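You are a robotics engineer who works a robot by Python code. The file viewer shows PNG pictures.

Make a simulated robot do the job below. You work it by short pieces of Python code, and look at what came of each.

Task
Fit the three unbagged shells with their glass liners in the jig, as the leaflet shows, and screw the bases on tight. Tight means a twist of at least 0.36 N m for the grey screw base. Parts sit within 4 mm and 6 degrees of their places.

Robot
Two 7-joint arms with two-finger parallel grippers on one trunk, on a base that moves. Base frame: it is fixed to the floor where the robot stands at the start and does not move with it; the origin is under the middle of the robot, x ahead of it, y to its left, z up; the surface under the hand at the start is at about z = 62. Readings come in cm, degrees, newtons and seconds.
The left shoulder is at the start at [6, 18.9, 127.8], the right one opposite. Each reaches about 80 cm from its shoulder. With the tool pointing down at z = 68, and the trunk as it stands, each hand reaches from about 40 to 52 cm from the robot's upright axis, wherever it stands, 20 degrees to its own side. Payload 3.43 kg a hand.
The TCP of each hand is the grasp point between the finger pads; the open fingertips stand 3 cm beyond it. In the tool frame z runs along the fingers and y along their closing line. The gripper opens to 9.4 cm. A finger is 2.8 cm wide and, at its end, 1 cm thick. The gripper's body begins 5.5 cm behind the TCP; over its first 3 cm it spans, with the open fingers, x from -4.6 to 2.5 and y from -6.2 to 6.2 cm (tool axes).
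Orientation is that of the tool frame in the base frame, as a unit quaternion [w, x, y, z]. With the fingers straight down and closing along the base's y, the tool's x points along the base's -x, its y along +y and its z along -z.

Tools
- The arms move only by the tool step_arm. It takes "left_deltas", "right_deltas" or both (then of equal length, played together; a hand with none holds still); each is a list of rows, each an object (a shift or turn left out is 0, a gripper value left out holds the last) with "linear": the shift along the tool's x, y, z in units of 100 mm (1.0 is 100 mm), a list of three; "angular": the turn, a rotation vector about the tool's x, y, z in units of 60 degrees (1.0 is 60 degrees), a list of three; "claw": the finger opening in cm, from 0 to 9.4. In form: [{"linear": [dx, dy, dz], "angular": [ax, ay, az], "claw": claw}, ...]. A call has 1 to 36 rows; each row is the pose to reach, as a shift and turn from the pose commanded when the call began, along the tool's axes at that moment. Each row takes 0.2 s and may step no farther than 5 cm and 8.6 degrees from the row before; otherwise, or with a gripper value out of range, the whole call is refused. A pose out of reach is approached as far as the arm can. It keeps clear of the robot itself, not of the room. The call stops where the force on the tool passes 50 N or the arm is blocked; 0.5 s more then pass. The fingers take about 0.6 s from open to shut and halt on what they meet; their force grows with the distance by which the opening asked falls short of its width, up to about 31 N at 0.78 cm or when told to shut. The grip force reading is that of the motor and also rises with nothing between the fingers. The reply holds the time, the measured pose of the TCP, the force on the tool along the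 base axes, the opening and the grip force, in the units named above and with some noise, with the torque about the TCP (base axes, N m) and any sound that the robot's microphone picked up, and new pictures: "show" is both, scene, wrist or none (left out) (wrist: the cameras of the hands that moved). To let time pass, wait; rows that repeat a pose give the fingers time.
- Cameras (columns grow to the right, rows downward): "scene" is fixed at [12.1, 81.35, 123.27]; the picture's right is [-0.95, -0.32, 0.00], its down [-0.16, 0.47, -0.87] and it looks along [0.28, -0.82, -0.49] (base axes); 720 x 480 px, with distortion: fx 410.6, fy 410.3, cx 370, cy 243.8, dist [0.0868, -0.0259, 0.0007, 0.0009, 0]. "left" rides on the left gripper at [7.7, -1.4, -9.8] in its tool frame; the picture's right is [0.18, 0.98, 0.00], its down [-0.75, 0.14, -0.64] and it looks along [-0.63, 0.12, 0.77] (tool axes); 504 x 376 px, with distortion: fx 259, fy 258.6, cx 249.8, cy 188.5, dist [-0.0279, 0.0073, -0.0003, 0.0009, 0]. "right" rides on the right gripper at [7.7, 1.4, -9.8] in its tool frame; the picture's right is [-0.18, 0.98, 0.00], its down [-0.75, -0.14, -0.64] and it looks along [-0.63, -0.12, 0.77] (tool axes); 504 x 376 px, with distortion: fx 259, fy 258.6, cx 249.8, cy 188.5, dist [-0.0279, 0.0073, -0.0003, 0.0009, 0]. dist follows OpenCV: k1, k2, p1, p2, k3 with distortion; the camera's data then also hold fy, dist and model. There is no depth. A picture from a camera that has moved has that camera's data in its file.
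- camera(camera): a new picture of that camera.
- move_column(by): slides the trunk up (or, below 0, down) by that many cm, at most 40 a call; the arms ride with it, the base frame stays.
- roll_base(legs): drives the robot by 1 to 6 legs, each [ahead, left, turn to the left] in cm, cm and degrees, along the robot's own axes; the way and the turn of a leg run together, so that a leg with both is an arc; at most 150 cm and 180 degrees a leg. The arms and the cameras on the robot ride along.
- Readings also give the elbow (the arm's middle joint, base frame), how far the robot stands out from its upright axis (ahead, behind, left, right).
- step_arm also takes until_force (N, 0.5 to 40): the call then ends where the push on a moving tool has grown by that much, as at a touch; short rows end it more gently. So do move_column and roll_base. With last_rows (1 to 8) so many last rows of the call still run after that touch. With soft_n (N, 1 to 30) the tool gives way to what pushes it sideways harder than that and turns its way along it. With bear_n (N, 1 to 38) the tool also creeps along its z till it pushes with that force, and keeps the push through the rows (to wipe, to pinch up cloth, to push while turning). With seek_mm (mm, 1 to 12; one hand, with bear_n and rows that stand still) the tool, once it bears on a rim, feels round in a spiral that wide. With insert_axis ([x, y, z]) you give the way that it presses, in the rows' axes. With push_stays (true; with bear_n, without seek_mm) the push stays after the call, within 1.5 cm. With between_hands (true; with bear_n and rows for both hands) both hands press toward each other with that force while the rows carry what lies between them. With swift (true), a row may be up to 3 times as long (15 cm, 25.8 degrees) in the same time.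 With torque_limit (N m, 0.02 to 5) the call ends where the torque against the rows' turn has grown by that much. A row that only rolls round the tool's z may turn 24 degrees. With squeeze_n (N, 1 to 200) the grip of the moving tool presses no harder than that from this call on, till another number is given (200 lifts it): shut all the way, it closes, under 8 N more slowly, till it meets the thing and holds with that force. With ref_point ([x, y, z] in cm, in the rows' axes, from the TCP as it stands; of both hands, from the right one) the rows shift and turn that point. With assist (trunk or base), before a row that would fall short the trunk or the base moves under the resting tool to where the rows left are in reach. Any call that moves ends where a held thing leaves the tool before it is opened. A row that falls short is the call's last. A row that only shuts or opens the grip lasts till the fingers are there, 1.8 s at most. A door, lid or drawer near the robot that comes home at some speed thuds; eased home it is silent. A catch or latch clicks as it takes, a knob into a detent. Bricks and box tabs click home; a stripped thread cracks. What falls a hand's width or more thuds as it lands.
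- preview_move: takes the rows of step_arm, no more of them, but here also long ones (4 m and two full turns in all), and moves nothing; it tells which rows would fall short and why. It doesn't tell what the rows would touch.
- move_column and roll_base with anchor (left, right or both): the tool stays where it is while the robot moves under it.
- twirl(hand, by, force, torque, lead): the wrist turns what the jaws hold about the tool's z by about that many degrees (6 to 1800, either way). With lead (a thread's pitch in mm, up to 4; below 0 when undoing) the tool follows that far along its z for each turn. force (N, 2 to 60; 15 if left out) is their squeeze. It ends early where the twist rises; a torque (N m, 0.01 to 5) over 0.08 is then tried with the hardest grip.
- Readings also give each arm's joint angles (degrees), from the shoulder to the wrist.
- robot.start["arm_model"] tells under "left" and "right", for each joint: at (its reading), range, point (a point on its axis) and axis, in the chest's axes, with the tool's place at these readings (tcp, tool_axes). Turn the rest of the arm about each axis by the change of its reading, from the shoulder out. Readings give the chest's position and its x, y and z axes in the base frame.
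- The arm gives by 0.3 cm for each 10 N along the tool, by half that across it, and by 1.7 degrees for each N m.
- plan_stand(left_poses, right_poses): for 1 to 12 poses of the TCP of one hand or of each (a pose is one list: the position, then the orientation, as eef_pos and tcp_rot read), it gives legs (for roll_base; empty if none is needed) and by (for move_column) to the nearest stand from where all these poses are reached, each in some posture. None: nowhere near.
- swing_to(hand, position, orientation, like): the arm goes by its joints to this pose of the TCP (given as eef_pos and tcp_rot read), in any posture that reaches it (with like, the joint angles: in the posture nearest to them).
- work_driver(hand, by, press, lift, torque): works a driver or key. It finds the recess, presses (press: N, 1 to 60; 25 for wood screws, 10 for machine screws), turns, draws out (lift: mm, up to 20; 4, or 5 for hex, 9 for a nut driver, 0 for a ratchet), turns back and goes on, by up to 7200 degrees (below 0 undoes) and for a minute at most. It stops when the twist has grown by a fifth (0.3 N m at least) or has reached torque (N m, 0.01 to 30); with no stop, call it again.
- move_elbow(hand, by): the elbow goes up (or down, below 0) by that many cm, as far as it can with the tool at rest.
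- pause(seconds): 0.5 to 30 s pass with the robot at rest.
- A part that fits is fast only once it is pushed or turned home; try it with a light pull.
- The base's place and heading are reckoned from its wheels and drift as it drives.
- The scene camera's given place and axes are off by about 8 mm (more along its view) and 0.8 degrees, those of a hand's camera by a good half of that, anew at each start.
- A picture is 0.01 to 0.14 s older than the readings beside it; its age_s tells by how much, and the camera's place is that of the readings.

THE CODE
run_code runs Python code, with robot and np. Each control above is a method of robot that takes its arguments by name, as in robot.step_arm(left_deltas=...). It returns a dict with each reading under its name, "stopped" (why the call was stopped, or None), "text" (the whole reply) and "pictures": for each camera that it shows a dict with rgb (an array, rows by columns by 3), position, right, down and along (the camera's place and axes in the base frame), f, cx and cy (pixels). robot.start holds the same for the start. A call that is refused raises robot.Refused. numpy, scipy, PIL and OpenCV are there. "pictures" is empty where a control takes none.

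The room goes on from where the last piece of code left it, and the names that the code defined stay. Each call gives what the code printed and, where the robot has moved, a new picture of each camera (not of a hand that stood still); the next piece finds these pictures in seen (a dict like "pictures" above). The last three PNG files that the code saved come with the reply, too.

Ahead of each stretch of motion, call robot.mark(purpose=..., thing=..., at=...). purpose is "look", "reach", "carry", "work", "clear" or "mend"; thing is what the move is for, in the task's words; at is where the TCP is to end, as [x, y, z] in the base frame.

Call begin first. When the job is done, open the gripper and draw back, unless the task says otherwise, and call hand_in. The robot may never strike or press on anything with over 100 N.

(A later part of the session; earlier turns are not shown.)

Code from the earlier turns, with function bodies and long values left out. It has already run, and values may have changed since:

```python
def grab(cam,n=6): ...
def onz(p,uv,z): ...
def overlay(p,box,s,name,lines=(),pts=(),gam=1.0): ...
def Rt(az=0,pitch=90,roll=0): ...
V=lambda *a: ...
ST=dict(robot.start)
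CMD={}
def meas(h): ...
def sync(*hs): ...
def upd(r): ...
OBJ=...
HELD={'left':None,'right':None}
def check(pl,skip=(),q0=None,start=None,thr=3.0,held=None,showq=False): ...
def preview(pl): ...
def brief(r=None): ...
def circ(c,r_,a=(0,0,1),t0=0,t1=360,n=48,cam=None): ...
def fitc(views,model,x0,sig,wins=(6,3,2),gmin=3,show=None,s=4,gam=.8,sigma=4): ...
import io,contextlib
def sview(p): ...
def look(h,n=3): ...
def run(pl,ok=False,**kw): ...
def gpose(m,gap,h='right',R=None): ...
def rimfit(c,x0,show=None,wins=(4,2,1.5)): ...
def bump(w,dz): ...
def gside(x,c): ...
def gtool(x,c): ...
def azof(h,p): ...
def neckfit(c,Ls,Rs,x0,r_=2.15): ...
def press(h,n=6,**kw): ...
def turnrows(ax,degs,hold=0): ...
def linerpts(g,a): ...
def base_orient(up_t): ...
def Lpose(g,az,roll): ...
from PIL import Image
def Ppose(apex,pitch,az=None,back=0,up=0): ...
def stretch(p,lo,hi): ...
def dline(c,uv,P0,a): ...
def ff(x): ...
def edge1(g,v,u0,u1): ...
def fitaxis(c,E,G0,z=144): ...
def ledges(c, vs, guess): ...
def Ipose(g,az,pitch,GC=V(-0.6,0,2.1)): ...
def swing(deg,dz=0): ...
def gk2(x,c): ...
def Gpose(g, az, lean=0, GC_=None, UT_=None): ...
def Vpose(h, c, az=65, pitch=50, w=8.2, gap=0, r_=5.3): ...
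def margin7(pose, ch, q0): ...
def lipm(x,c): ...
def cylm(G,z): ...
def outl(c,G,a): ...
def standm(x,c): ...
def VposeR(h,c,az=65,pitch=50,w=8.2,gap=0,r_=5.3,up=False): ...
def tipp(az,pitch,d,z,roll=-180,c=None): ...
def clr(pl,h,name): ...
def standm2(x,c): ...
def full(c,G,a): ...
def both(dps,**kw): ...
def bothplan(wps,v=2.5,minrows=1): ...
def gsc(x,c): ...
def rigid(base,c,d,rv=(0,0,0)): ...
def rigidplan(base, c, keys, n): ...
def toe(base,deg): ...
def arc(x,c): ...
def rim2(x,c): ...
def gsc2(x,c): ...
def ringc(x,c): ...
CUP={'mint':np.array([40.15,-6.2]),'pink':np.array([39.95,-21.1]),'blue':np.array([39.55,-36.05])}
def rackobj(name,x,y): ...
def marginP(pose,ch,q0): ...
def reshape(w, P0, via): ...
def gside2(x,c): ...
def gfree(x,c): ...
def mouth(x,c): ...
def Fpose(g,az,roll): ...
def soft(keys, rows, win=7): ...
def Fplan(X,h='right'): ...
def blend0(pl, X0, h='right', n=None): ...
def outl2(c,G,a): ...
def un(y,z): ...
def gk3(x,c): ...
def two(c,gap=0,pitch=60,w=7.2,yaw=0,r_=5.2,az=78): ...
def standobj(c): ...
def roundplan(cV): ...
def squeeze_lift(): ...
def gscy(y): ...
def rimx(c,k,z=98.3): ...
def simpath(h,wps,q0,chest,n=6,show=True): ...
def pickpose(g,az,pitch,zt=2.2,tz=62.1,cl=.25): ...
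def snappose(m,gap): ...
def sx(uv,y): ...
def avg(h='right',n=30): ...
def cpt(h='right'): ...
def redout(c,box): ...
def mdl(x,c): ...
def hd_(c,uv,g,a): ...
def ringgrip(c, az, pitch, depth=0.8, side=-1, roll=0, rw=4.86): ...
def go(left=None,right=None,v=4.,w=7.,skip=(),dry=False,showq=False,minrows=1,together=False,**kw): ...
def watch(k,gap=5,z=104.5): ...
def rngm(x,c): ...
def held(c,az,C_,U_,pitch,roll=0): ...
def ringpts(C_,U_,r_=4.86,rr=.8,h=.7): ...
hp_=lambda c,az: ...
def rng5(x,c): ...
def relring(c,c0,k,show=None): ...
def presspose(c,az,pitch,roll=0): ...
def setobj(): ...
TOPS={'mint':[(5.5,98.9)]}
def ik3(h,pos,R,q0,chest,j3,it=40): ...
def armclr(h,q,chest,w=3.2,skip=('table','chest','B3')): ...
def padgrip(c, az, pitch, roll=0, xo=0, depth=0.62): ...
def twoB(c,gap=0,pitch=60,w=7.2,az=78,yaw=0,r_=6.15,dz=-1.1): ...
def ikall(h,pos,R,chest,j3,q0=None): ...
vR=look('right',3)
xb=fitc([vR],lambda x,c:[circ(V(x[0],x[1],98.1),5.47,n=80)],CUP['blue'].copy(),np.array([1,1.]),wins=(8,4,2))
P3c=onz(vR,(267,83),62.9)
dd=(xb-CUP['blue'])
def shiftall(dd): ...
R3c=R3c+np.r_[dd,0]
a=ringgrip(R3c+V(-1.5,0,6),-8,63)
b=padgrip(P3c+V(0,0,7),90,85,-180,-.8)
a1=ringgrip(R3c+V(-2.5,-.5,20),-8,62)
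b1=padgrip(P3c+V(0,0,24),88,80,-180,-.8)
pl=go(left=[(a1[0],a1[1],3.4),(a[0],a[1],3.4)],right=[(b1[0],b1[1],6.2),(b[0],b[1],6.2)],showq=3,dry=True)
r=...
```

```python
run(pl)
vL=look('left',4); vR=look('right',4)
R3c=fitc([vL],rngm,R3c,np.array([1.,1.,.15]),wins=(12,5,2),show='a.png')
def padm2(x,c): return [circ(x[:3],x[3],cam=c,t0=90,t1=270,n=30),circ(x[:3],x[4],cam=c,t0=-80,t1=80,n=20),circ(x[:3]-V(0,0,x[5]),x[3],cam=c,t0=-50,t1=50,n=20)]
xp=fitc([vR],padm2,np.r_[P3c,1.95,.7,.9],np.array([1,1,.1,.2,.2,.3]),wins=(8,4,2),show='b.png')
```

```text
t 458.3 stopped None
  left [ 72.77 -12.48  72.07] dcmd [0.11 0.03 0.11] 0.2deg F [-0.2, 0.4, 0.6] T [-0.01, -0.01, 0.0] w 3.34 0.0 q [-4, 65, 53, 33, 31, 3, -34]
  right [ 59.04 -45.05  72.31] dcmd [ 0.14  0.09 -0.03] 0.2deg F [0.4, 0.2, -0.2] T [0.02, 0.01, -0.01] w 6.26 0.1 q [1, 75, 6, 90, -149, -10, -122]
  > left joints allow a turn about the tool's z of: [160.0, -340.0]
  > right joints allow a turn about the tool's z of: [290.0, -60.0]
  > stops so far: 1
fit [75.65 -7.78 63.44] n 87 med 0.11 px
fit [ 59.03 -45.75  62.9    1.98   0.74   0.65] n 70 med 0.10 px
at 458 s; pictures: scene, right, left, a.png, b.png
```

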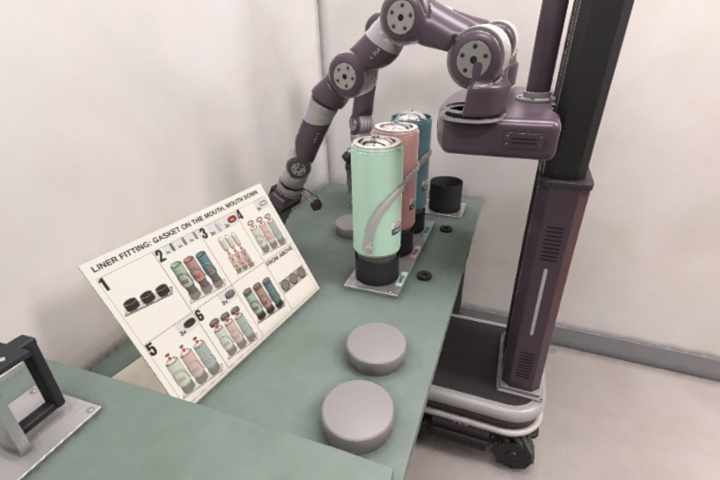

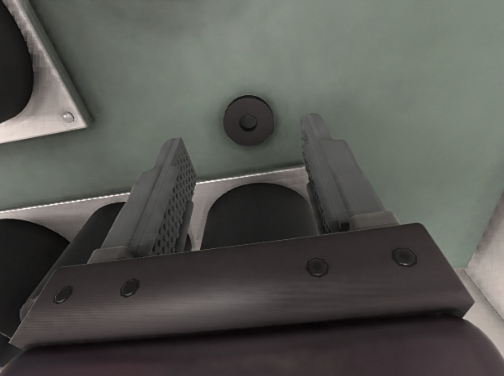

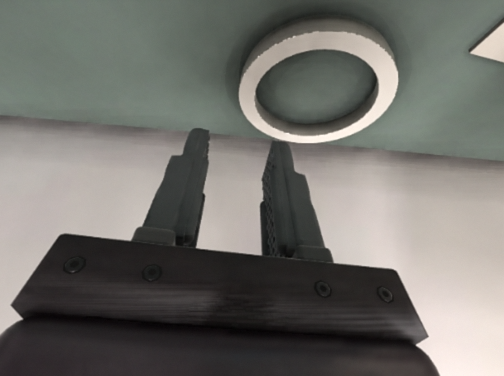

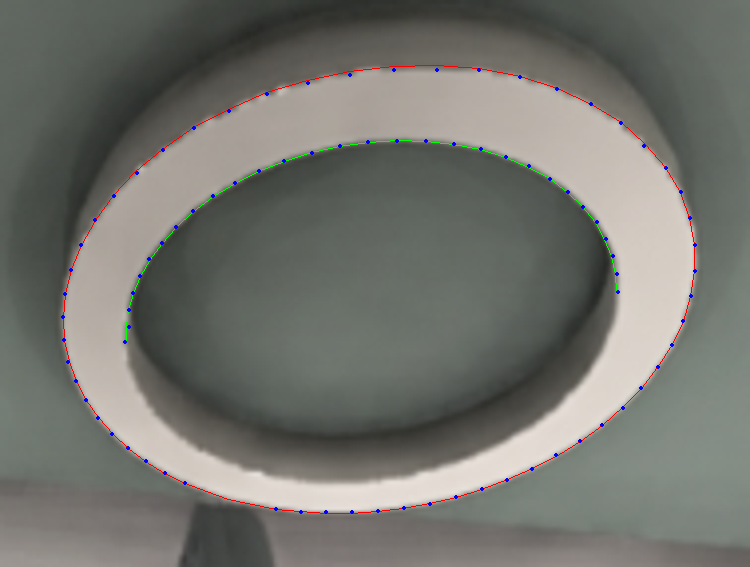

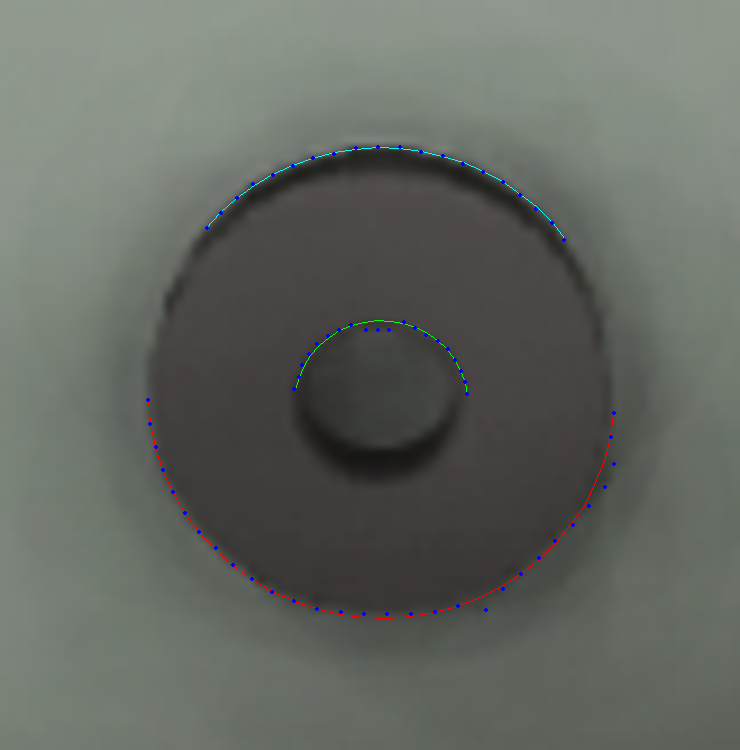

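```python
P3c=xp[:3].copy(); g=ringgrip(R3c,-8,63,.8); b=padgrip(P3c,90,87,-180,-.8,.66)
pl=go(left=[(g[0]+V(-.3,0,2.2),g[1],3.3),(g[0],g[1],3.2)],right=[(b[0]+V(0,0,2.2),b[1],6),(b[0],b[1],5.8)],v=2.2,showq=2,dry=True)
q=check(pl); print(armclr('left',q['left'],np.array(ST['chest position'])))
```

```text
left 0 [ 73. -12.  72.] [ -5.  69.  47.  35.  30.   3. -33.] 0.0 0.0
right 0 [ 59. -45.  72.] [   2.   77.    5.   90. -151.  -10. -121.] 0.0 0.0
left 2 [ 74. -12.  68.] [ -5.  82.  33.  35.  28.   3. -31.] 0.0 0.0
right 2 [ 59. -45.  68.] [   1.   86.    1.   85. -159.   -9. -112.] 0.0 0.0
left 4 [ 74. -12.  66.] [ -5.  91.  24.  35.  26.   3. -29.] 0.0 0.0
right 4 [ 59. -45.  65.] [   1.   91.   -1.   81. -160.   -9. -111.] 0.0 0.0
rows 5 ikerr {'left': [0.0, 0.0], 'right': [0.0, 0.0]} near {('right', 'hand', 'rack2'): (1.6, 3), ('right', 'hand', 'table'): (0.2, 4), ('left', 'hand', 'table'): (0.8, 4), ('left', 'arm', 'mintJ'): (2.3, 4)}
every row is in reach
rows 5 ikerr {'left': [0.0, 0.0], 'right': [0.0, 0.0]} near {('right', 'hand', 'rack2'): (1.6, 3), ('right', 'hand', 'table'): (0.2, 4), ('left', 'hand', 'table'): (0.8, 4), ('left', 'arm', 'mintJ'): (2.3, 4)}
(2.3, 'mintJ')
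at 458 s; pictures: scene
```

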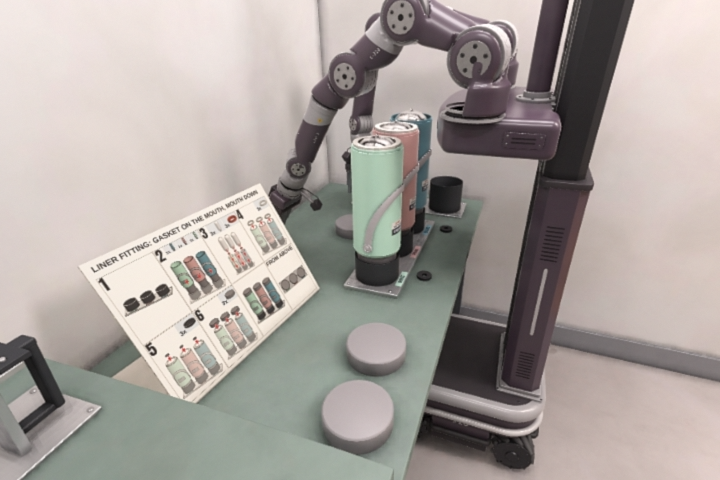

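```python
run(pl)
print('right tip z',(meas('right')[0]+meas('right')[1]@V(-.8,0,3))[2])
run({h:(np.array([CMD[h][0]]),np.array([CMD[h][1]]),np.zeros(1)) for h in CMD})
vL=look('left',4); vR=look('right',4)
xr=fitc([vL],rngm,R3c,np.array([.5,.5,.15]),wins=(6,3,2)); p,R=meas('left'); RC=R.T@(xr-p); RU=R.T@V(0,0,1); print(RC,RU); HELD['left']=ringpts(RC,RU)
def padm3(x,c): return [circ(x[:3],1.98,cam=c,t0=130,t1=230,n=20),circ(x[:3],.72,cam=c,t0=-80,t1=80,n=20),circ(x[:3]-V(0,0,.7),1.98,cam=c,t0=-50,t1=50,n=20)]
xp=fitc([vR],padm3,P3c,np.array([.5,.5,.1]),wins=(6,3,2),show='b.png'); p,R=meas('right'); PC=R.T@(xp-p); PU=R.T@V(0,0,1); print(PC,PU)
```

```text
t 459.8 stopped None
  left [ 74.35 -12.38  65.79] dcmd [ 0.07  0.11 -0.16] 0.2deg F [0.3, 0.0, 0.5] T [0.02, 0.0, 0.0] w 3.28 0.1 q [-4, 88, 30, 32, 27, 3, -30]
  right [ 59.   -45.21  65.39] dcmd [-0.03 -0.11  0.11] 0.3deg F [0.1, -0.4, -0.1] T [0.03, 0.01, 0.0] w 5.8 0.0 q [0, 89, 2, 80, -160, -9, -111]
  > left joints allow a turn about the tool's z of: [160.0, -330.0]
  > right joints allow a turn about the tool's z of: [280.0, -60.0]
  > stops so far: 1
right tip z 62.35133856383964
t 460.6 stopped None
  left [ 74.33 -12.44  65.88] dcmd [-0.02 -0.06  0.09] 0.2deg F [0.5, 0.7, 0.2] T [0.0, -0.01, 0.01] w 1.16 30.9 q [-4, 88, 29, 32, 27, 3, -30]
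  right [ 59.   -45.2   65.35] dcmd [ 0.    0.01 -0.04] 0.3deg F [-0.5, 0.9, 0.8] T [0.02, -0.06, 0.01] w 3.87 31.4 q [0, 90, 2, 80, -161, -9, -110]
  > left_mean force: [-0.04, 0.18, 0.43]
  > right_mean force: [-0.05, 0.04, 0.4]
  > left joints allow a turn about the tool's z of: [160.0, -330.0]
  > right joints allow a turn about the tool's z of: [280.0, -60.0]
  > stops so far: 1
fit [76.09 -7.42 63.06] n 30 med 0.61 px
[0.35 5.2  3.01] [-0.45  0.   -0.89]
fit [ 58.99 -45.83  62.8 ] n 57 med 0.12 px
[-0.76  0.    2.51] [ 0.05 -0.   -1.  ]
at 461 s; pictures: scene, right, left, b.png
```

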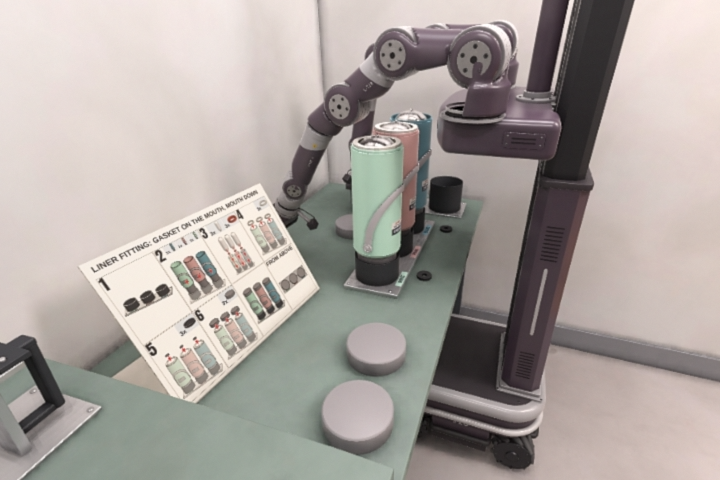

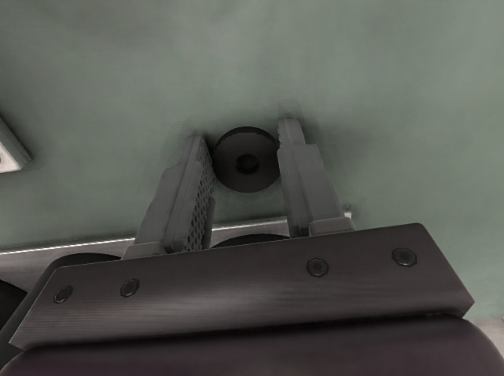

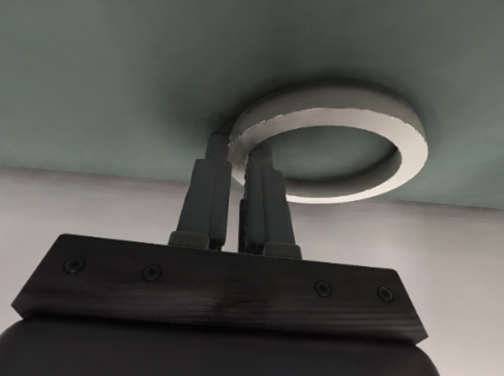

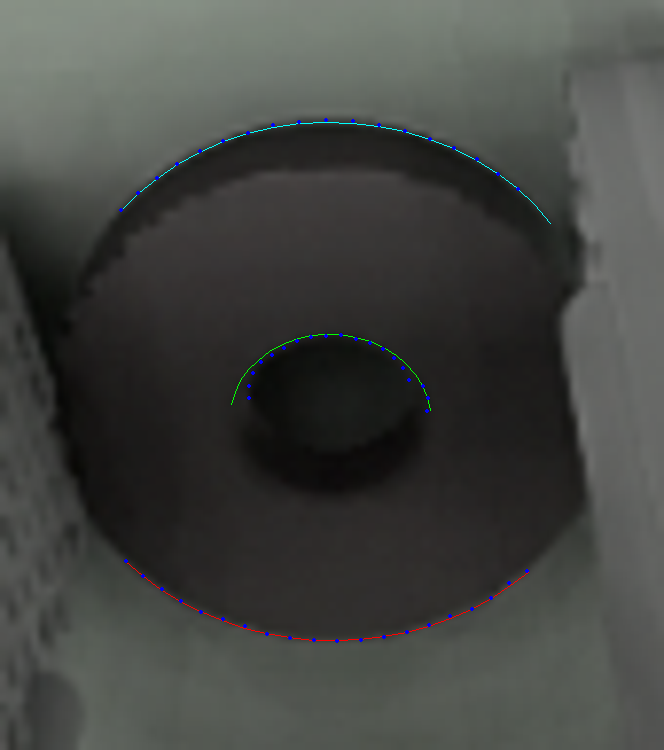

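```python
p,R=meas('left'); RC=R.T@(R3c-p); RC[1]=4.83; print(RC); HELD['left']=ringpts(RC,RU); PRs=63
hp_=lambda c,az: held(c,az,RC,RU,PRs)
HELD['right']=np.array([np.r_[PC+V(x,y,.4),.5] for x,y in((1.5,0),(-1.5,0),(0,1.5),(0,-1.5))])
robot.mark(purpose='carry',thing='third white ring onto the blue liner',at=hp_(np.r_[CUP['blue'],100],-55)[0].round(1).tolist())
pR,RR=CMD['right']
pl=go(left=[hp_(R3c+V(-.3,0,5),-8),hp_(R3c+V(-2.5,-1.5,22),-9),hp_(V(69,-15,104.5),-16)],right=[(pR+V(0,0,9),RR),(V(58.5,-46,90),Rt(88,81,-180)),(V(58,-52,109),Rt(84,72,-180))],showq=3,dry=True,v=4.4)
```

```text
[0.52 4.83 2.49]
left 0 [ 74. -12.  67.] [ -5.  86.  27.  37.  26.   3. -29.] 0.0 0.0
right 0 [ 59. -45.  67.] [   2.   87.    2.   83. -160.   -9. -111.] 0.0 0.0
left 3 [ 73. -13.  79.] [ -5.  54.  45.  52.  27.   2. -30.] 0.0 0.0
right 3 [ 59. -45.  79.] [   2.   66.   -0.  103. -160.  -12. -111.] 0.0 0.0
left 6 [ 71. -14.  91.] [ -8.  42.  23.  86.  21.   2. -22.] 0.0 0.0
right 6 [ 58. -46.  92.] [   7.   48.   -4.  114. -156.  -25. -116.] 0.0 0.0
left 9 [ 68. -18. 102.] [-12.  33.   4. 105.   3.  11.  -5.] 0.0 0.0
right 9 [ 58. -50. 104.] [  15.   34.   -9.  114. -158.  -46. -116.] 0.0 0.0
left 11 [ 67. -19. 107.] [-14.  27.   2. 107.   2.  17.  -4.] 0.0 0.0
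right 11 [ 58. -52. 109.] [  19.   30.   -9.  109. -159.  -56. -116.] 0.0 0.0
rows 12 ikerr {'left': [0.0, 0.0], 'right': [0.0, 0.0]} near {('left', 'hand', 'table'): (2.1, 0), ('left', 'held', 'wallB'): (1.8, 0), ('left', 'held', 'table'): (1.3, 0), ('left', 'held', 'leaflet'): (2.3, 0), ('right', 'hand', 'rack2'): (1.6, 0), ('right', 'hand', 'table'): (1.7, 0), ('right', 'held', 'table'): (1.2, 0)}
every row is in reach
at 461 s; pictures: scene
```

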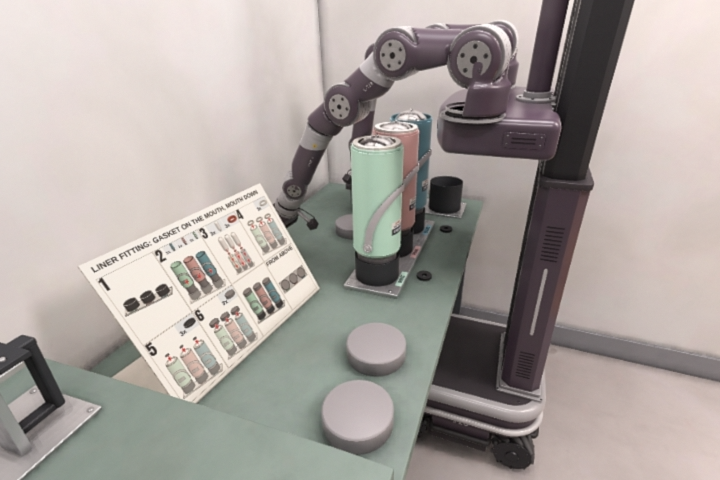

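```python
run(pl)
r=upd(robot.roll_base(legs=[[-22.0,4.0,0]])); sync(); brief(); print(r['text'][-260:])
vL=look('left',3); vR=look('right',3)
```

```text
t 463.9 stopped None
  left [ 66.9  -19.13 106.85] dcmd [-0.12  0.34 -0.09] 0.2deg F [-0.6, -0.2, -0.2] T [-0.01, -0.02, 0.01] w 1.14 30.9 q [-12, 28, -1, 110, 4, 16, -7]
  right [ 57.69 -51.93 109.11] dcmd [-0.31  0.07  0.11] 0.4deg F [-1.0, -0.6, -0.2] T [-0.01, 0.0, 0.0] w 3.87 30.9 q [18, 27, -3, 108, -159, -55, -116]
  > left joints allow a turn about the tool's z of: [160.0, -180.0]
  > right joints allow a turn about the tool's z of: [280.0, -50.0]
  > stops so far: 1
t 465.8 stopped None
  left [ 44.45 -14.89 106.62] dcmd [0. 0. 0.] 0.0deg F [-0.4, 0.6, -0.1] T [-0.01, 0.02, -0.03] w 1.14 31.2 q [-12, 28, 0, 110, 5, 15, -8]
  right [ 35.28 -47.67 108.82] dcmd [0. 0. 0.] 0.0deg F [-0.3, -1.2, -0.4] T [0.01, 0.02, -0.02] w 3.87 31.0 q [18, 27, -3, 108, -158, -55, -116]
  > stops so far: 1
ravel left (down, up): [-73.6, 25.4]
robot x, y, heading: [-8.67, -22.28, -0.7]
stands out: [56.0, 24.5, 26.6, 37.0]
chest position: [-8.2, -22.31, 116.38]
chest axes: [[0.9999, -0.014, -0.0041], [0.0141, 0.9999, 0.0009], [0.0041, -0.001, 1.0]]
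stops so far: 1
at 466 s; pictures: scene, right, left
```

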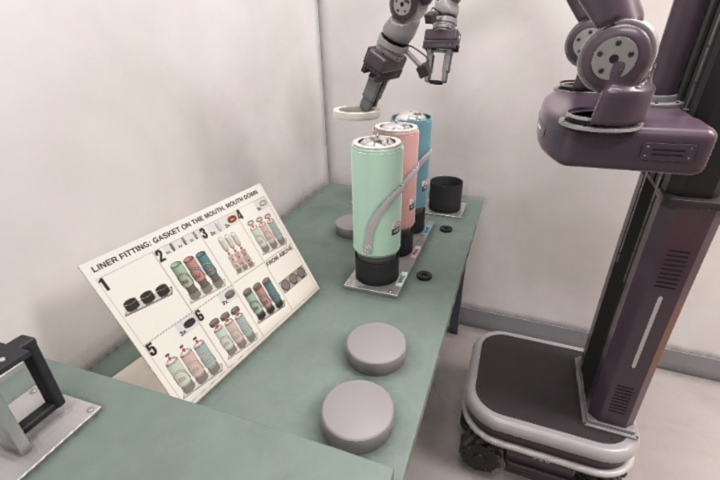

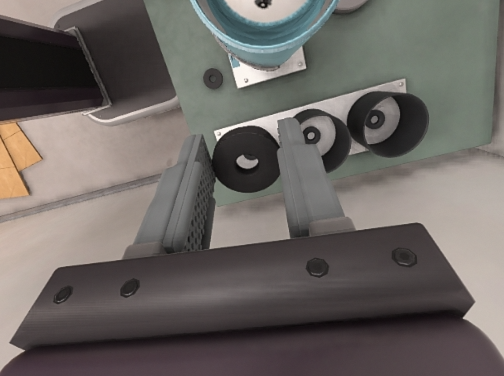

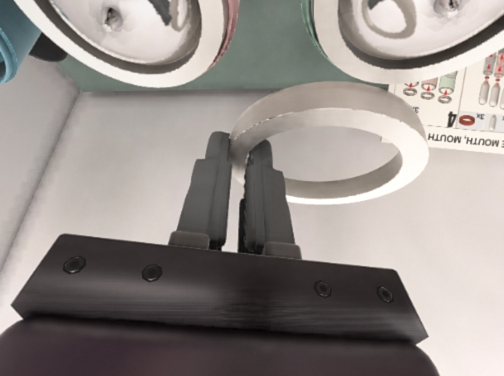

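```python
xb=fitc([vR],lambda x,c:[circ(V(x[0],x[1],98.1),5.47,n=80)],CUP['blue'].copy(),np.array([1,1.]),wins=(10,4,2),show='b.png')
dd=xb-CUP['blue']; print(dd); shiftall(dd)
P2c=onz(vR,(213,78),62.8); print('P2',P2c)
pR,RR=CMD['right']
pl=go(left=[hp_(V(41.5,-26,104.3),-42),hp_(np.r_[CUP['blue'],102.2],-55)],right=[(pR+V(2,-3.5,0),RR)],showq=3,dry=True)
```

```text
fit [ 39.46 -35.97] n 26 med 0.20 px
[-0.17 -0.03]
P2 [ 27.56 -39.84  62.8 ]
left 0 [ 44. -16. 107.] [-15.  28.  -0. 110.   7.  15. -10.] 0.0 0.0
right 0 [ 35. -48. 109.] [  20.   27.   -3.  108. -158.  -55. -117.] 0.0 0.0
left 3 [ 39. -26. 107.] [-27.  27.   1. 111.  17.  15. -25.] 0.0 0.0
right 3 [ 36. -49. 109.] [  21.   30.   -4.  104. -159.  -57. -118.] 0.0 0.0
left 6 [ 35. -37. 105.] [-39.  34.   0. 103.  21.  18. -32.] 0.0 0.0
right 6 [ 37. -51. 109.] [  23.   32.   -5.  101. -160.  -59. -118.] 0.0 0.0
left 7 [ 35. -38. 105.] [-40.  35.   0. 102.  21.  18. -33.] 0.0 0.0
right 7 [ 37. -51. 109.] [  23.   32.   -5.  101. -160.  -59. -119.] 0.0 0.0
rows 8 ikerr {'left': [0.0, 0.0], 'right': [0.0, 0.0]} near {('left', 'held', 'pinkJ'): (2.4, 2), ('left', 'held', 'blueJ'): (1.6, 6), ('left', 'hand', 'blueJ'): (2.1, 7)}
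every row is in reach
at 466 s; pictures: scene, b.png
```

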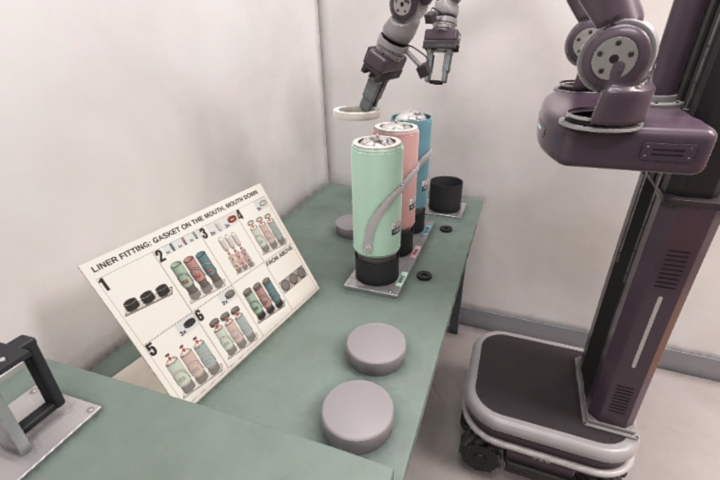

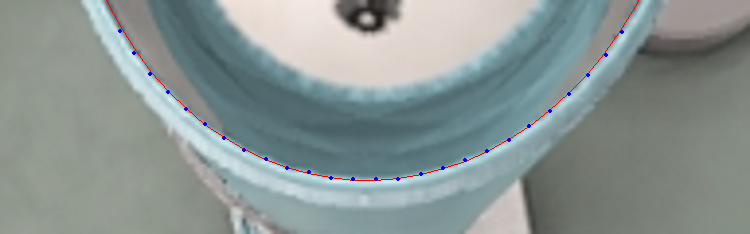

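```python
run(pl)
vL=look('left',4); vR=look('right',4); p,R=meas('left'); c0=p+R@RC; print(c0)
xrL=fitc([vL],rng5,np.r_[c0,0,0],np.array([.3,.3,.15,.05,.05]),wins=(8,4,2),show='a.png')
xrR=fitc([vR],rngm,c0,np.array([.5,.5,.1]),wins=(8,4,2))
xmL=fitc([vL],lambda x,c:[circ(V(x[0],x[1],98.1),5.47,cam=c,t0=-70,t1=70,n=50),circ(V(x[0],x[1],98.1),5.8,cam=c,t0=130,t1=230,n=30)],CUP['blue'].copy(),np.array([.5,.5]),wins=(6,3,1.5),show='b.png')
print('left',xmL-xrL[:2],'nominal',xmL-c0[:2])
```

```text
t 468.5 stopped None
  left [ 34.84 -38.18 104.92] dcmd [-0.27  0.02  0.28] 0.6deg F [0.0, -0.2, 0.1] T [-0.04, 0.01, 0.02] w 1.14 30.8 q [-40, 33, 2, 102, 20, 17, -32]
  right [ 37.   -51.09 109.03] dcmd [-0.28  0.08  0.21] 0.3deg F [-0.5, 0.4, -0.6] T [0.0, 0.02, 0.0] w 3.87 30.9 q [22, 32, -4, 100, -160, -59, -118]
  > left joints allow a turn about the tool's z of: [140.0, -200.0]
  > right joints allow a turn about the tool's z of: [290.0, -50.0]
  > stops so far: 1
[ 39.19 -35.92 102.52]
fit [ 39.11 -36.18 102.64   0.04  -0.03] n 40 med 0.40 px
fit [ 39.19 -35.92 102.52] n 0 med nan px
fit [ 39.67 -35.99] n 76 med 0.40 px
left [0.56 0.19] nominal [ 0.48 -0.07]
at 469 s; pictures: scene, right, left, a.png, b.png
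```

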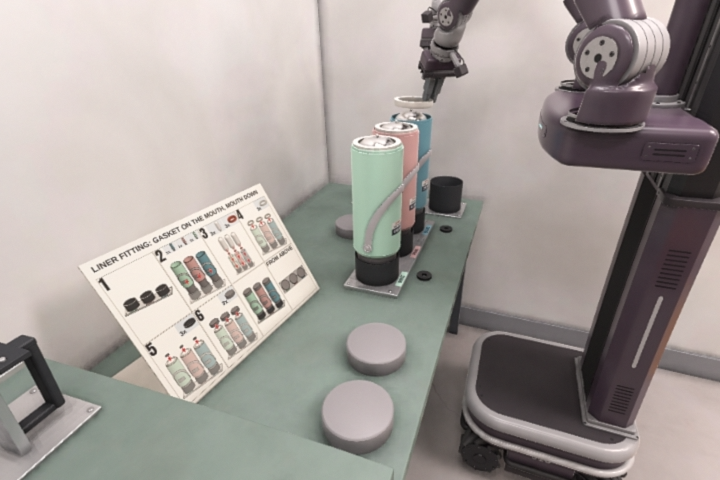

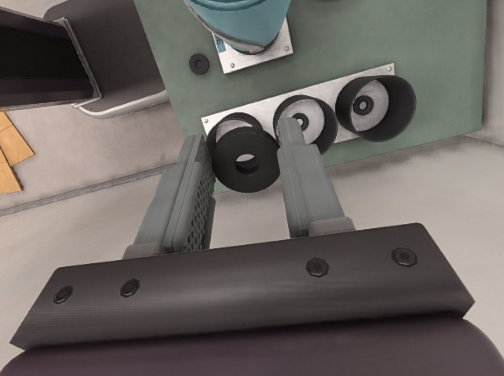

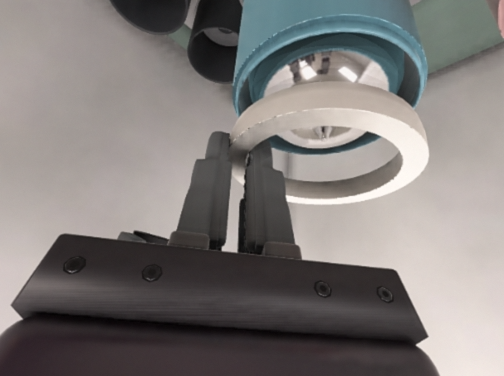

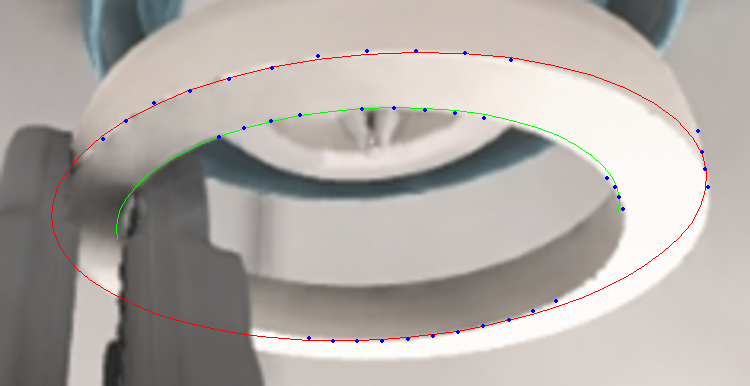

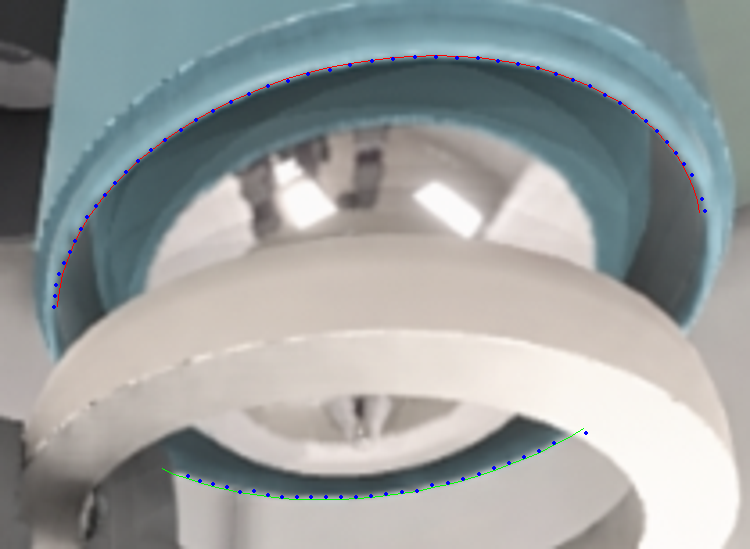

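```python
for rc in(V(.15,4.8,2.45),V(.25,4.83,2.55)):
    xrL=fitc([vL],rngm,p+R@rc,np.array([.3,.3,.3]),wins=(3,2,1.5),show='a.png'); print(R.T@(xrL-p), xmL-xrL[:2])
p_=grab('scene',6); cS=sview(p_); Image.fromarray(cS['rgb']).crop((380,85,450,135)).resize((980,700),Image.BICUBIC).save('b.png')
```

```text
fit [ 38.94 -36.12 103.05] n 52 med 0.51 px
[0.26 4.51 2.02] [0.73 0.13]
fit [ 39.1  -36.19 102.88] n 39 med 0.47 px
[0.21 4.6  2.24] [0.57 0.2 ]
at 469 s; pictures: a.png, b.png
```

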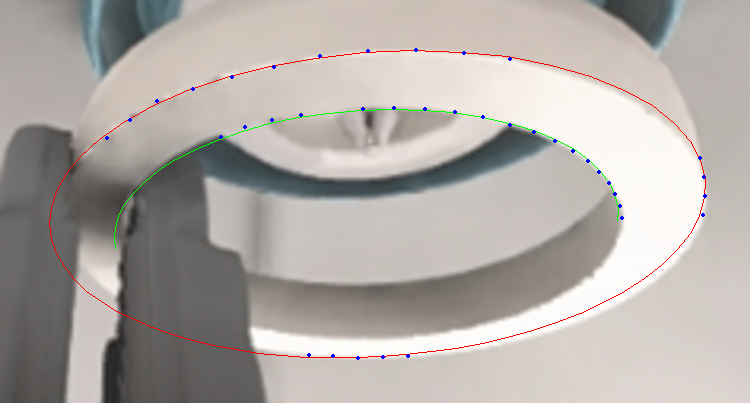

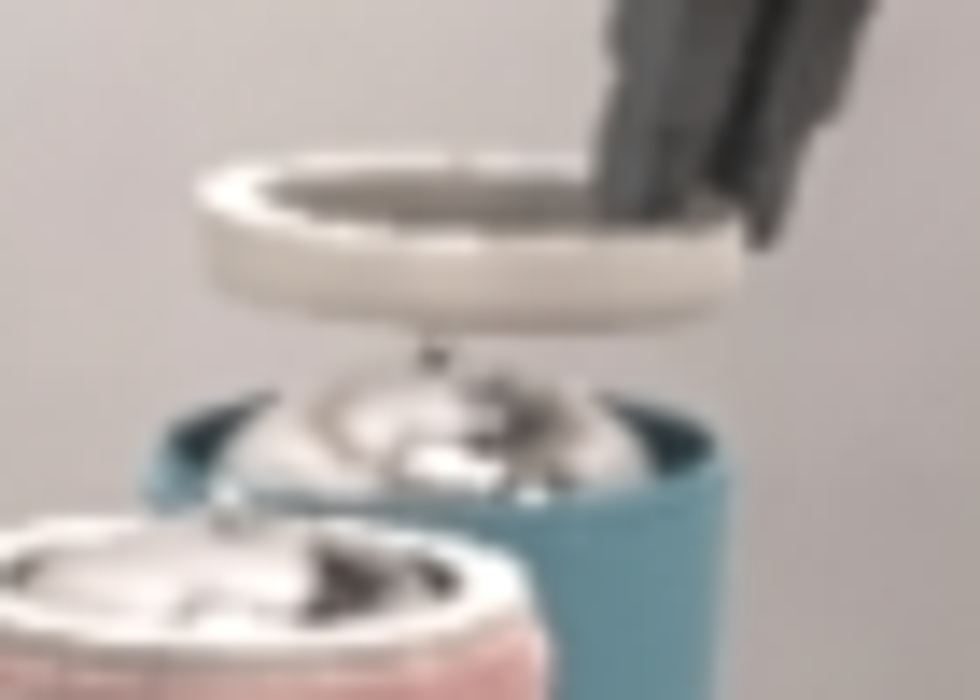

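```python
CUP['blue']=np.array([39.6,-35.98]); setobj()
p,R=CMD['left']; zc=(p+R@V(1.4,0,2.97))[2]; s_=V(.43,.02,0); q=p+s_+V(0,0,99.02-zc); print(zc)
pl={'left':(np.array([p+s_*.6+V(0,0,-.5),p+s_+V(0,0,-1.6),q+V(0,0,.2),q,q]),np.array([R]*5),np.zeros(5))}
run(pl)
vL=look('left',4); p,R=meas('left'); c0=p+R@RC
xmL=fitc([vL],lambda x,c:[circ(V(x[0],x[1],98.1),5.47,cam=c,t0=-80,t1=80,n=50)],CUP['blue'].copy(),np.array([.5,.5]),wins=(3,2,1.5)); print(c0)
overlay(vL,(200,0,450,220),4,'a.png',[circ(V(*xmL,98.1),5.47),circ(V(*xmL,c0[2]),5.44),circ(V(*xmL,c0[2]-1.45),5.44)])
```

```text
101.63860607297332
t 469.6 stopped None
  left [ 35.38 -38.07 102.38] dcmd [0.11 0.09 0.08] 0.4deg F [-0.8, 0.3, 4.6] T [0.03, -0.07, -0.03] w 1.14 30.7 q [-39, 35, 5, 100, 25, 14, -38]
  right [ 36.88 -51.09 108.93] dcmd [-0.12  0.   -0.1 ] 0.0deg F [-0.6, 0.2, -0.7] T [0.01, 0.0, -0.03] w 3.87 31.5 q [22, 32, -4, 100, -160, -59, -118]
  > left joints allow a turn about the tool's z of: [140.0, -210.0]
  > stops so far: 1
fit [ 39.6  -35.98] n 36 med 0.07 px
[ 39.75 -35.82 100.  ]
at 470 s; pictures: scene, left, a.png
```

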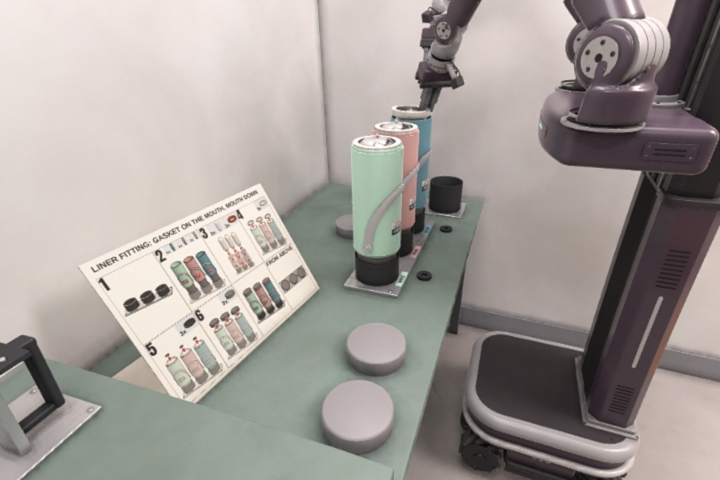

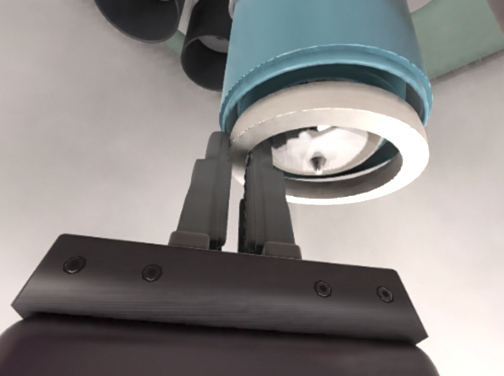

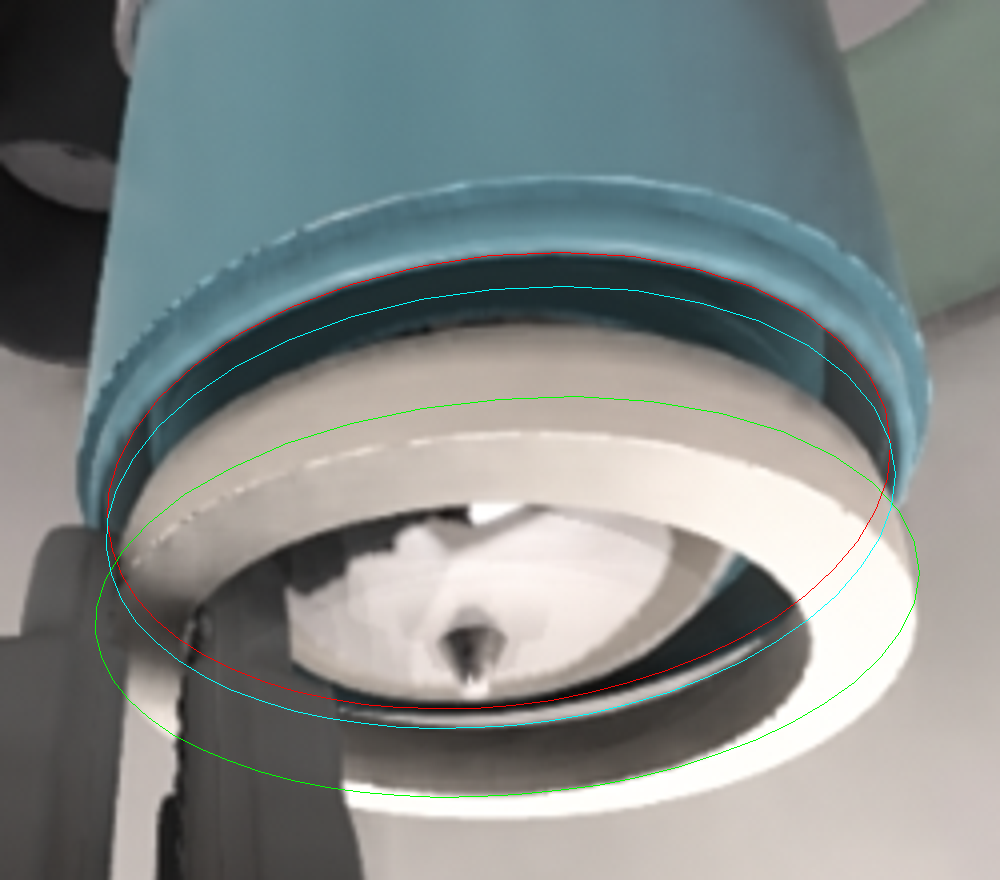

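```python
robot.mark(purpose='clear',thing='third white ring on the blue liner',at=[34.2,-34.7,106.5])
p,R=CMD['left']; HELD['left']=None
D_=[(0,0,.2,1.0),(0,0,.3,2.0),(0,0,.4,2.2),(0,0,1.1,2.2),(-.2,.4,2.6,2.4),(-.8,2,3.9,2.8),(-1.2,3.4,4.3,3.2)]
pl={'left':(np.array([p+V(*d[:3]) for d in D_]),np.array([R]*len(D_)),np.array([0]+[d[3] for d in D_[1:]]))}
run(pl,ok=True)
vL=look('left',3)
xl=fitc([vL],rng5,np.r_[CUP['blue'],98.8,0,0],np.array([.5,.5,.5,.08,.08]),wins=(8,4,2),show='b.png')
```

```text
t 471.5 stopped None
  left [ 34.2  -34.72 106.46] dcmd [ 0.02 -0.05 -0.22] 0.5deg F [-0.2, 0.6, -0.3] T [-0.02, 0.0, -0.02] w 3.15 0.2 q [-36, 27, 4, 106, 25, 18, -40]
  right [ 36.93 -51.17 108.86] dcmd [-0.07 -0.08 -0.17] 0.0deg F [0.7, 0.2, 0.1] T [0.01, 0.01, -0.02] w 3.87 30.8 q [22, 32, -4, 100, -160, -59, -118]
  > left joints allow a turn about the tool's z of: [130.0, -210.0]
  > stops so far: 1
fit [ 39.44 -35.91  98.54   0.01  -0.03] n 68 med 0.33 px
at 471 s; pictures: scene, left, b.png
```

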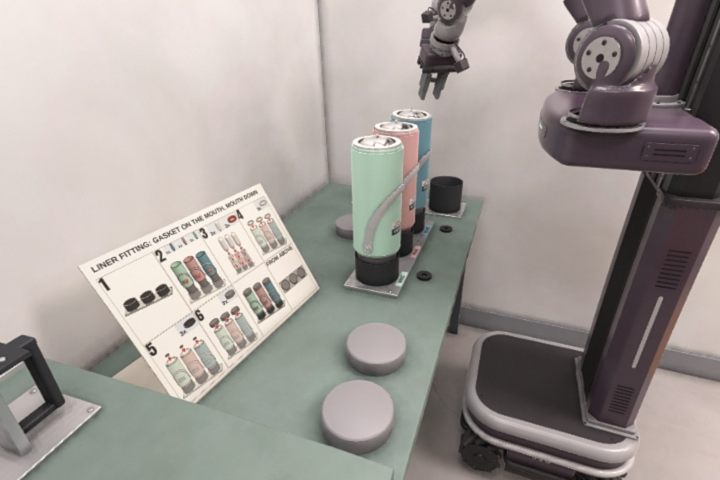

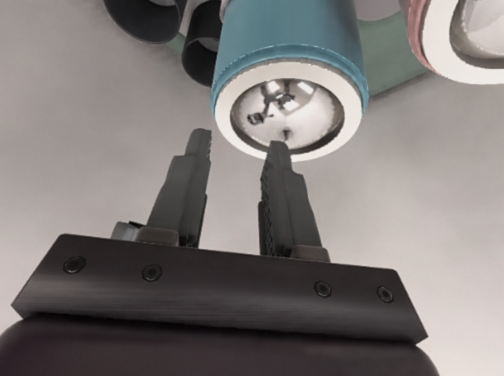

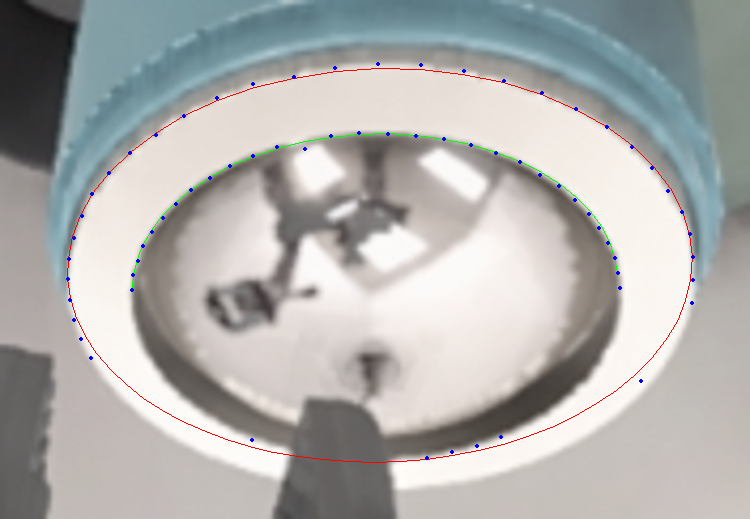

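```python
xl=fitc([vL],rng5,np.r_[39.5,-35.85,98.75,-.03,.04],np.array([.5,.5,.5,.08,.08]),wins=(3,2,1.5),show='b.png'); print(xl.round(3))
```

```text
fit [ 39.45 -35.91  98.84  -0.05   0.01] n 82 med 0.02 px
[ 39.45 -35.91  98.84  -0.05   0.01]
at 471 s; pictures: b.png
```

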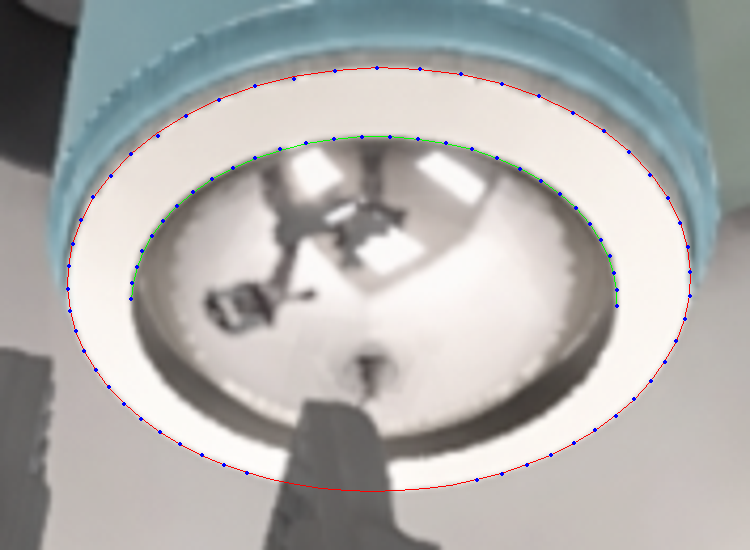

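```python
cM=np.r_[39.5,-35.92,98.8]
robot.mark(purpose='work',thing='third white ring, pressed level',at=presspose(cM,-80,63)[0].round(1).tolist())
a=presspose(cM+V(0,0,2.8),-74,63); b=presspose(cM+V(0,0,.8),-80,63); c=presspose(cM+V(0,0,-.28),-80,63)
pl=go(left=[(a[0],a[1],8.8),(b[0],b[1],8.8)],v=3,w=6,skip=('blueJ',),dry=True,showq=3)
P_,R_,C_=pl['left']; ex=np.array([b[0]+(c[0]-b[0])*t for t in(.5,.85,1,1)])
pl={'left':(np.vstack([P_,ex]),np.concatenate([R_,[b[1]]*4]),np.r_[C_,[8.8]*4])}
run(pl,ok=True)
p,R=meas('left'); print('corner z',(p+R@V(1.4,0,2.97))[2])
```

```text
left 0 [ 35. -35. 106.] [-36.  29.   4. 103.  26.  20. -43.] 0.0 0.0
left 3 [ 39. -36. 105.] [-31.  39.   3.  88.  33.  33. -68.] 0.0 0.0
left 5 [ 39. -36. 103.] [-30.  42.   4.  86.  37.  36. -78.] 0.0 0.0
rows 6 ikerr {'left': [0.0, 0.0]} near {}
every row is in reach
t 473.9 stopped None
  left [ 39.63 -35.99 102.16] dcmd [ 0.15 -0.17  0.36] 0.4deg F [-0.6, 0.4, 8.5] T [-0.01, 0.14, 0.03] w 8.86 1.2 q [-29, 42, 6, 86, 38, 34, -80]
  right [ 36.88 -51.15 108.87] dcmd [-0.12 -0.06 -0.16] 0.0deg F [-0.8, 0.6, 0.2] T [0.04, -0.01, 0.0] w 3.87 31.4 q [22, 32, -4, 100, -160, -59, -118]
  > left joints allow a turn about the tool's z of: [90.0, -250.0]
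  > stops so far: 1
corner z 98.87897290953819
at 474 s; pictures: scene, left
```

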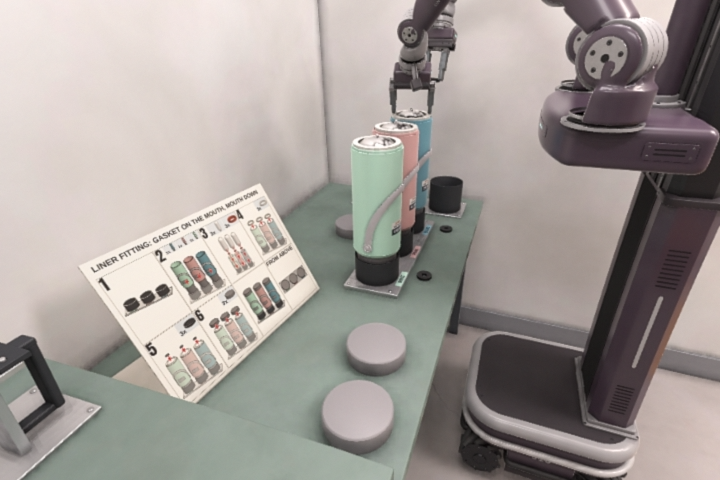

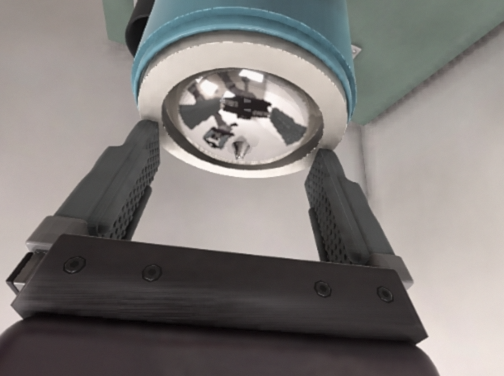

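```python
vL=look('left',3); xl=fitc([vL],rng5,np.r_[39.5,-35.85,98.75,0,0],np.array([.5,.5,.5,.08,.08]),wins=(6,3,1.5)); print(xl.round(3))
def unload(h):
    p,R=meas(h); F=np.array(ST.get(h+'_mean force',ST[h+'_wrist_force'])); CMD[h]=(p-V(0,0,1)*np.array(ST[h+'_wrist_force'])[2]*.042,R)
unload('left'); TOPS['blue']=[(5.5,98.9)]; CUP['blue']=np.array([39.48,-35.92]); setobj()
PP=75
g=padgrip(P2c,-12,PP,0,.9,.47); pre=(g[0]+V(-1.5,0,6),g[1])
robot.mark(purpose='reach',thing='black pad in front of the blue shell',at=g[0].round(1).tolist())
def padover(c,az,pitch,C_,roll=0): R=Rt(az,pitch,roll); return (np.array(c,float)-R@C_,R)
p,R=CMD['left']
o=padover(np.r_[CUP['blue'],102.6],88,76,PC,-180)
pl=go(left=[(p+V(0,0,3.2),R,8.8),(V(31,-32,106.5),Rt(-55,66,0),7),(V(24.5,-33,97),Rt(-30,70,0),6.2),(V(24,-38,82),Rt(-14,PP,0),6),(pre[0],pre[1],6)],right=[(V(38,-47,108.5),Rt(85,73,-180)),(V(39,-41,107),Rt(87,75,-180)),o],showq=3,dry=True)
```

```text
fit [ 39.65 -36.05  98.52   0.02  -0.04] n 74 med 0.40 px
[ 39.65 -36.05  98.52   0.02  -0.04]
left 0 [ 40. -36. 103.] [-30.  42.   4.  85.  37.  36. -78.] 0.0 0.0
right 0 [ 37. -51. 109.] [  22.   32.   -4.  100. -160.  -59. -118.] 0.0 0.0
left 3 [ 35. -34. 106.] [-32.  29.   6. 100.  33.  28. -63.] 0.0 0.0
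right 3 [ 38. -48. 109.] [  18.   32.   -4.  101. -160.  -57. -115.] 0.0 0.0
left 6 [ 28. -32. 105.] [-42.  22.   5. 118.   8.  13. -12.] 0.0 0.0
right 6 [ 38. -45. 108.] [  14.   32.   -4.  102. -160.  -55. -112.] 0.0 0.0
left 9 [ 24. -33.  96.] [-52.  17.  36. 102. -48.  10.  69.] 0.0 0.0
right 9 [ 39. -42. 107.] [  10.   32.   -3.  102. -160.  -52. -109.] 0.0 0.0
left 12 [ 24. -37.  86.] [-56.  34.  43.  81. -46.  14.  84.] 0.0 0.0
right 12 [ 39. -40. 107.] [   5.   33.   -3.  103. -161.  -50. -105.] 0.0 0.0
left 15 [ 25. -39.  76.] [-57.  57.  41.  61. -46.  15.  89.] 0.0 0.0
right 15 [ 39. -37. 106.] [   1.   34.   -3.  103. -161.  -48. -102.] 0.0 0.0
left 17 [ 26. -40.  71.] [-56.  69.  36.  54. -43.  15.  86.] 0.0 0.0
right 17 [ 39. -36. 105.] [  -0.   34.   -3.  103. -161.  -47. -101.] 0.0 0.0
rows 18 ikerr {'left': [0.0, 0.0], 'right': [0.0, 0.0]} near {('left', 'hand', 'blueJ'): (1.2, 0), ('right', 'held', 'blueJ'): (1.1, 17), ('left', 'arm', 'chest'): (2.5, 15), ('right', 'hand', 'blueJ'): (1.7, 17)}
every row is in reach
at 474 s; pictures: scene
```

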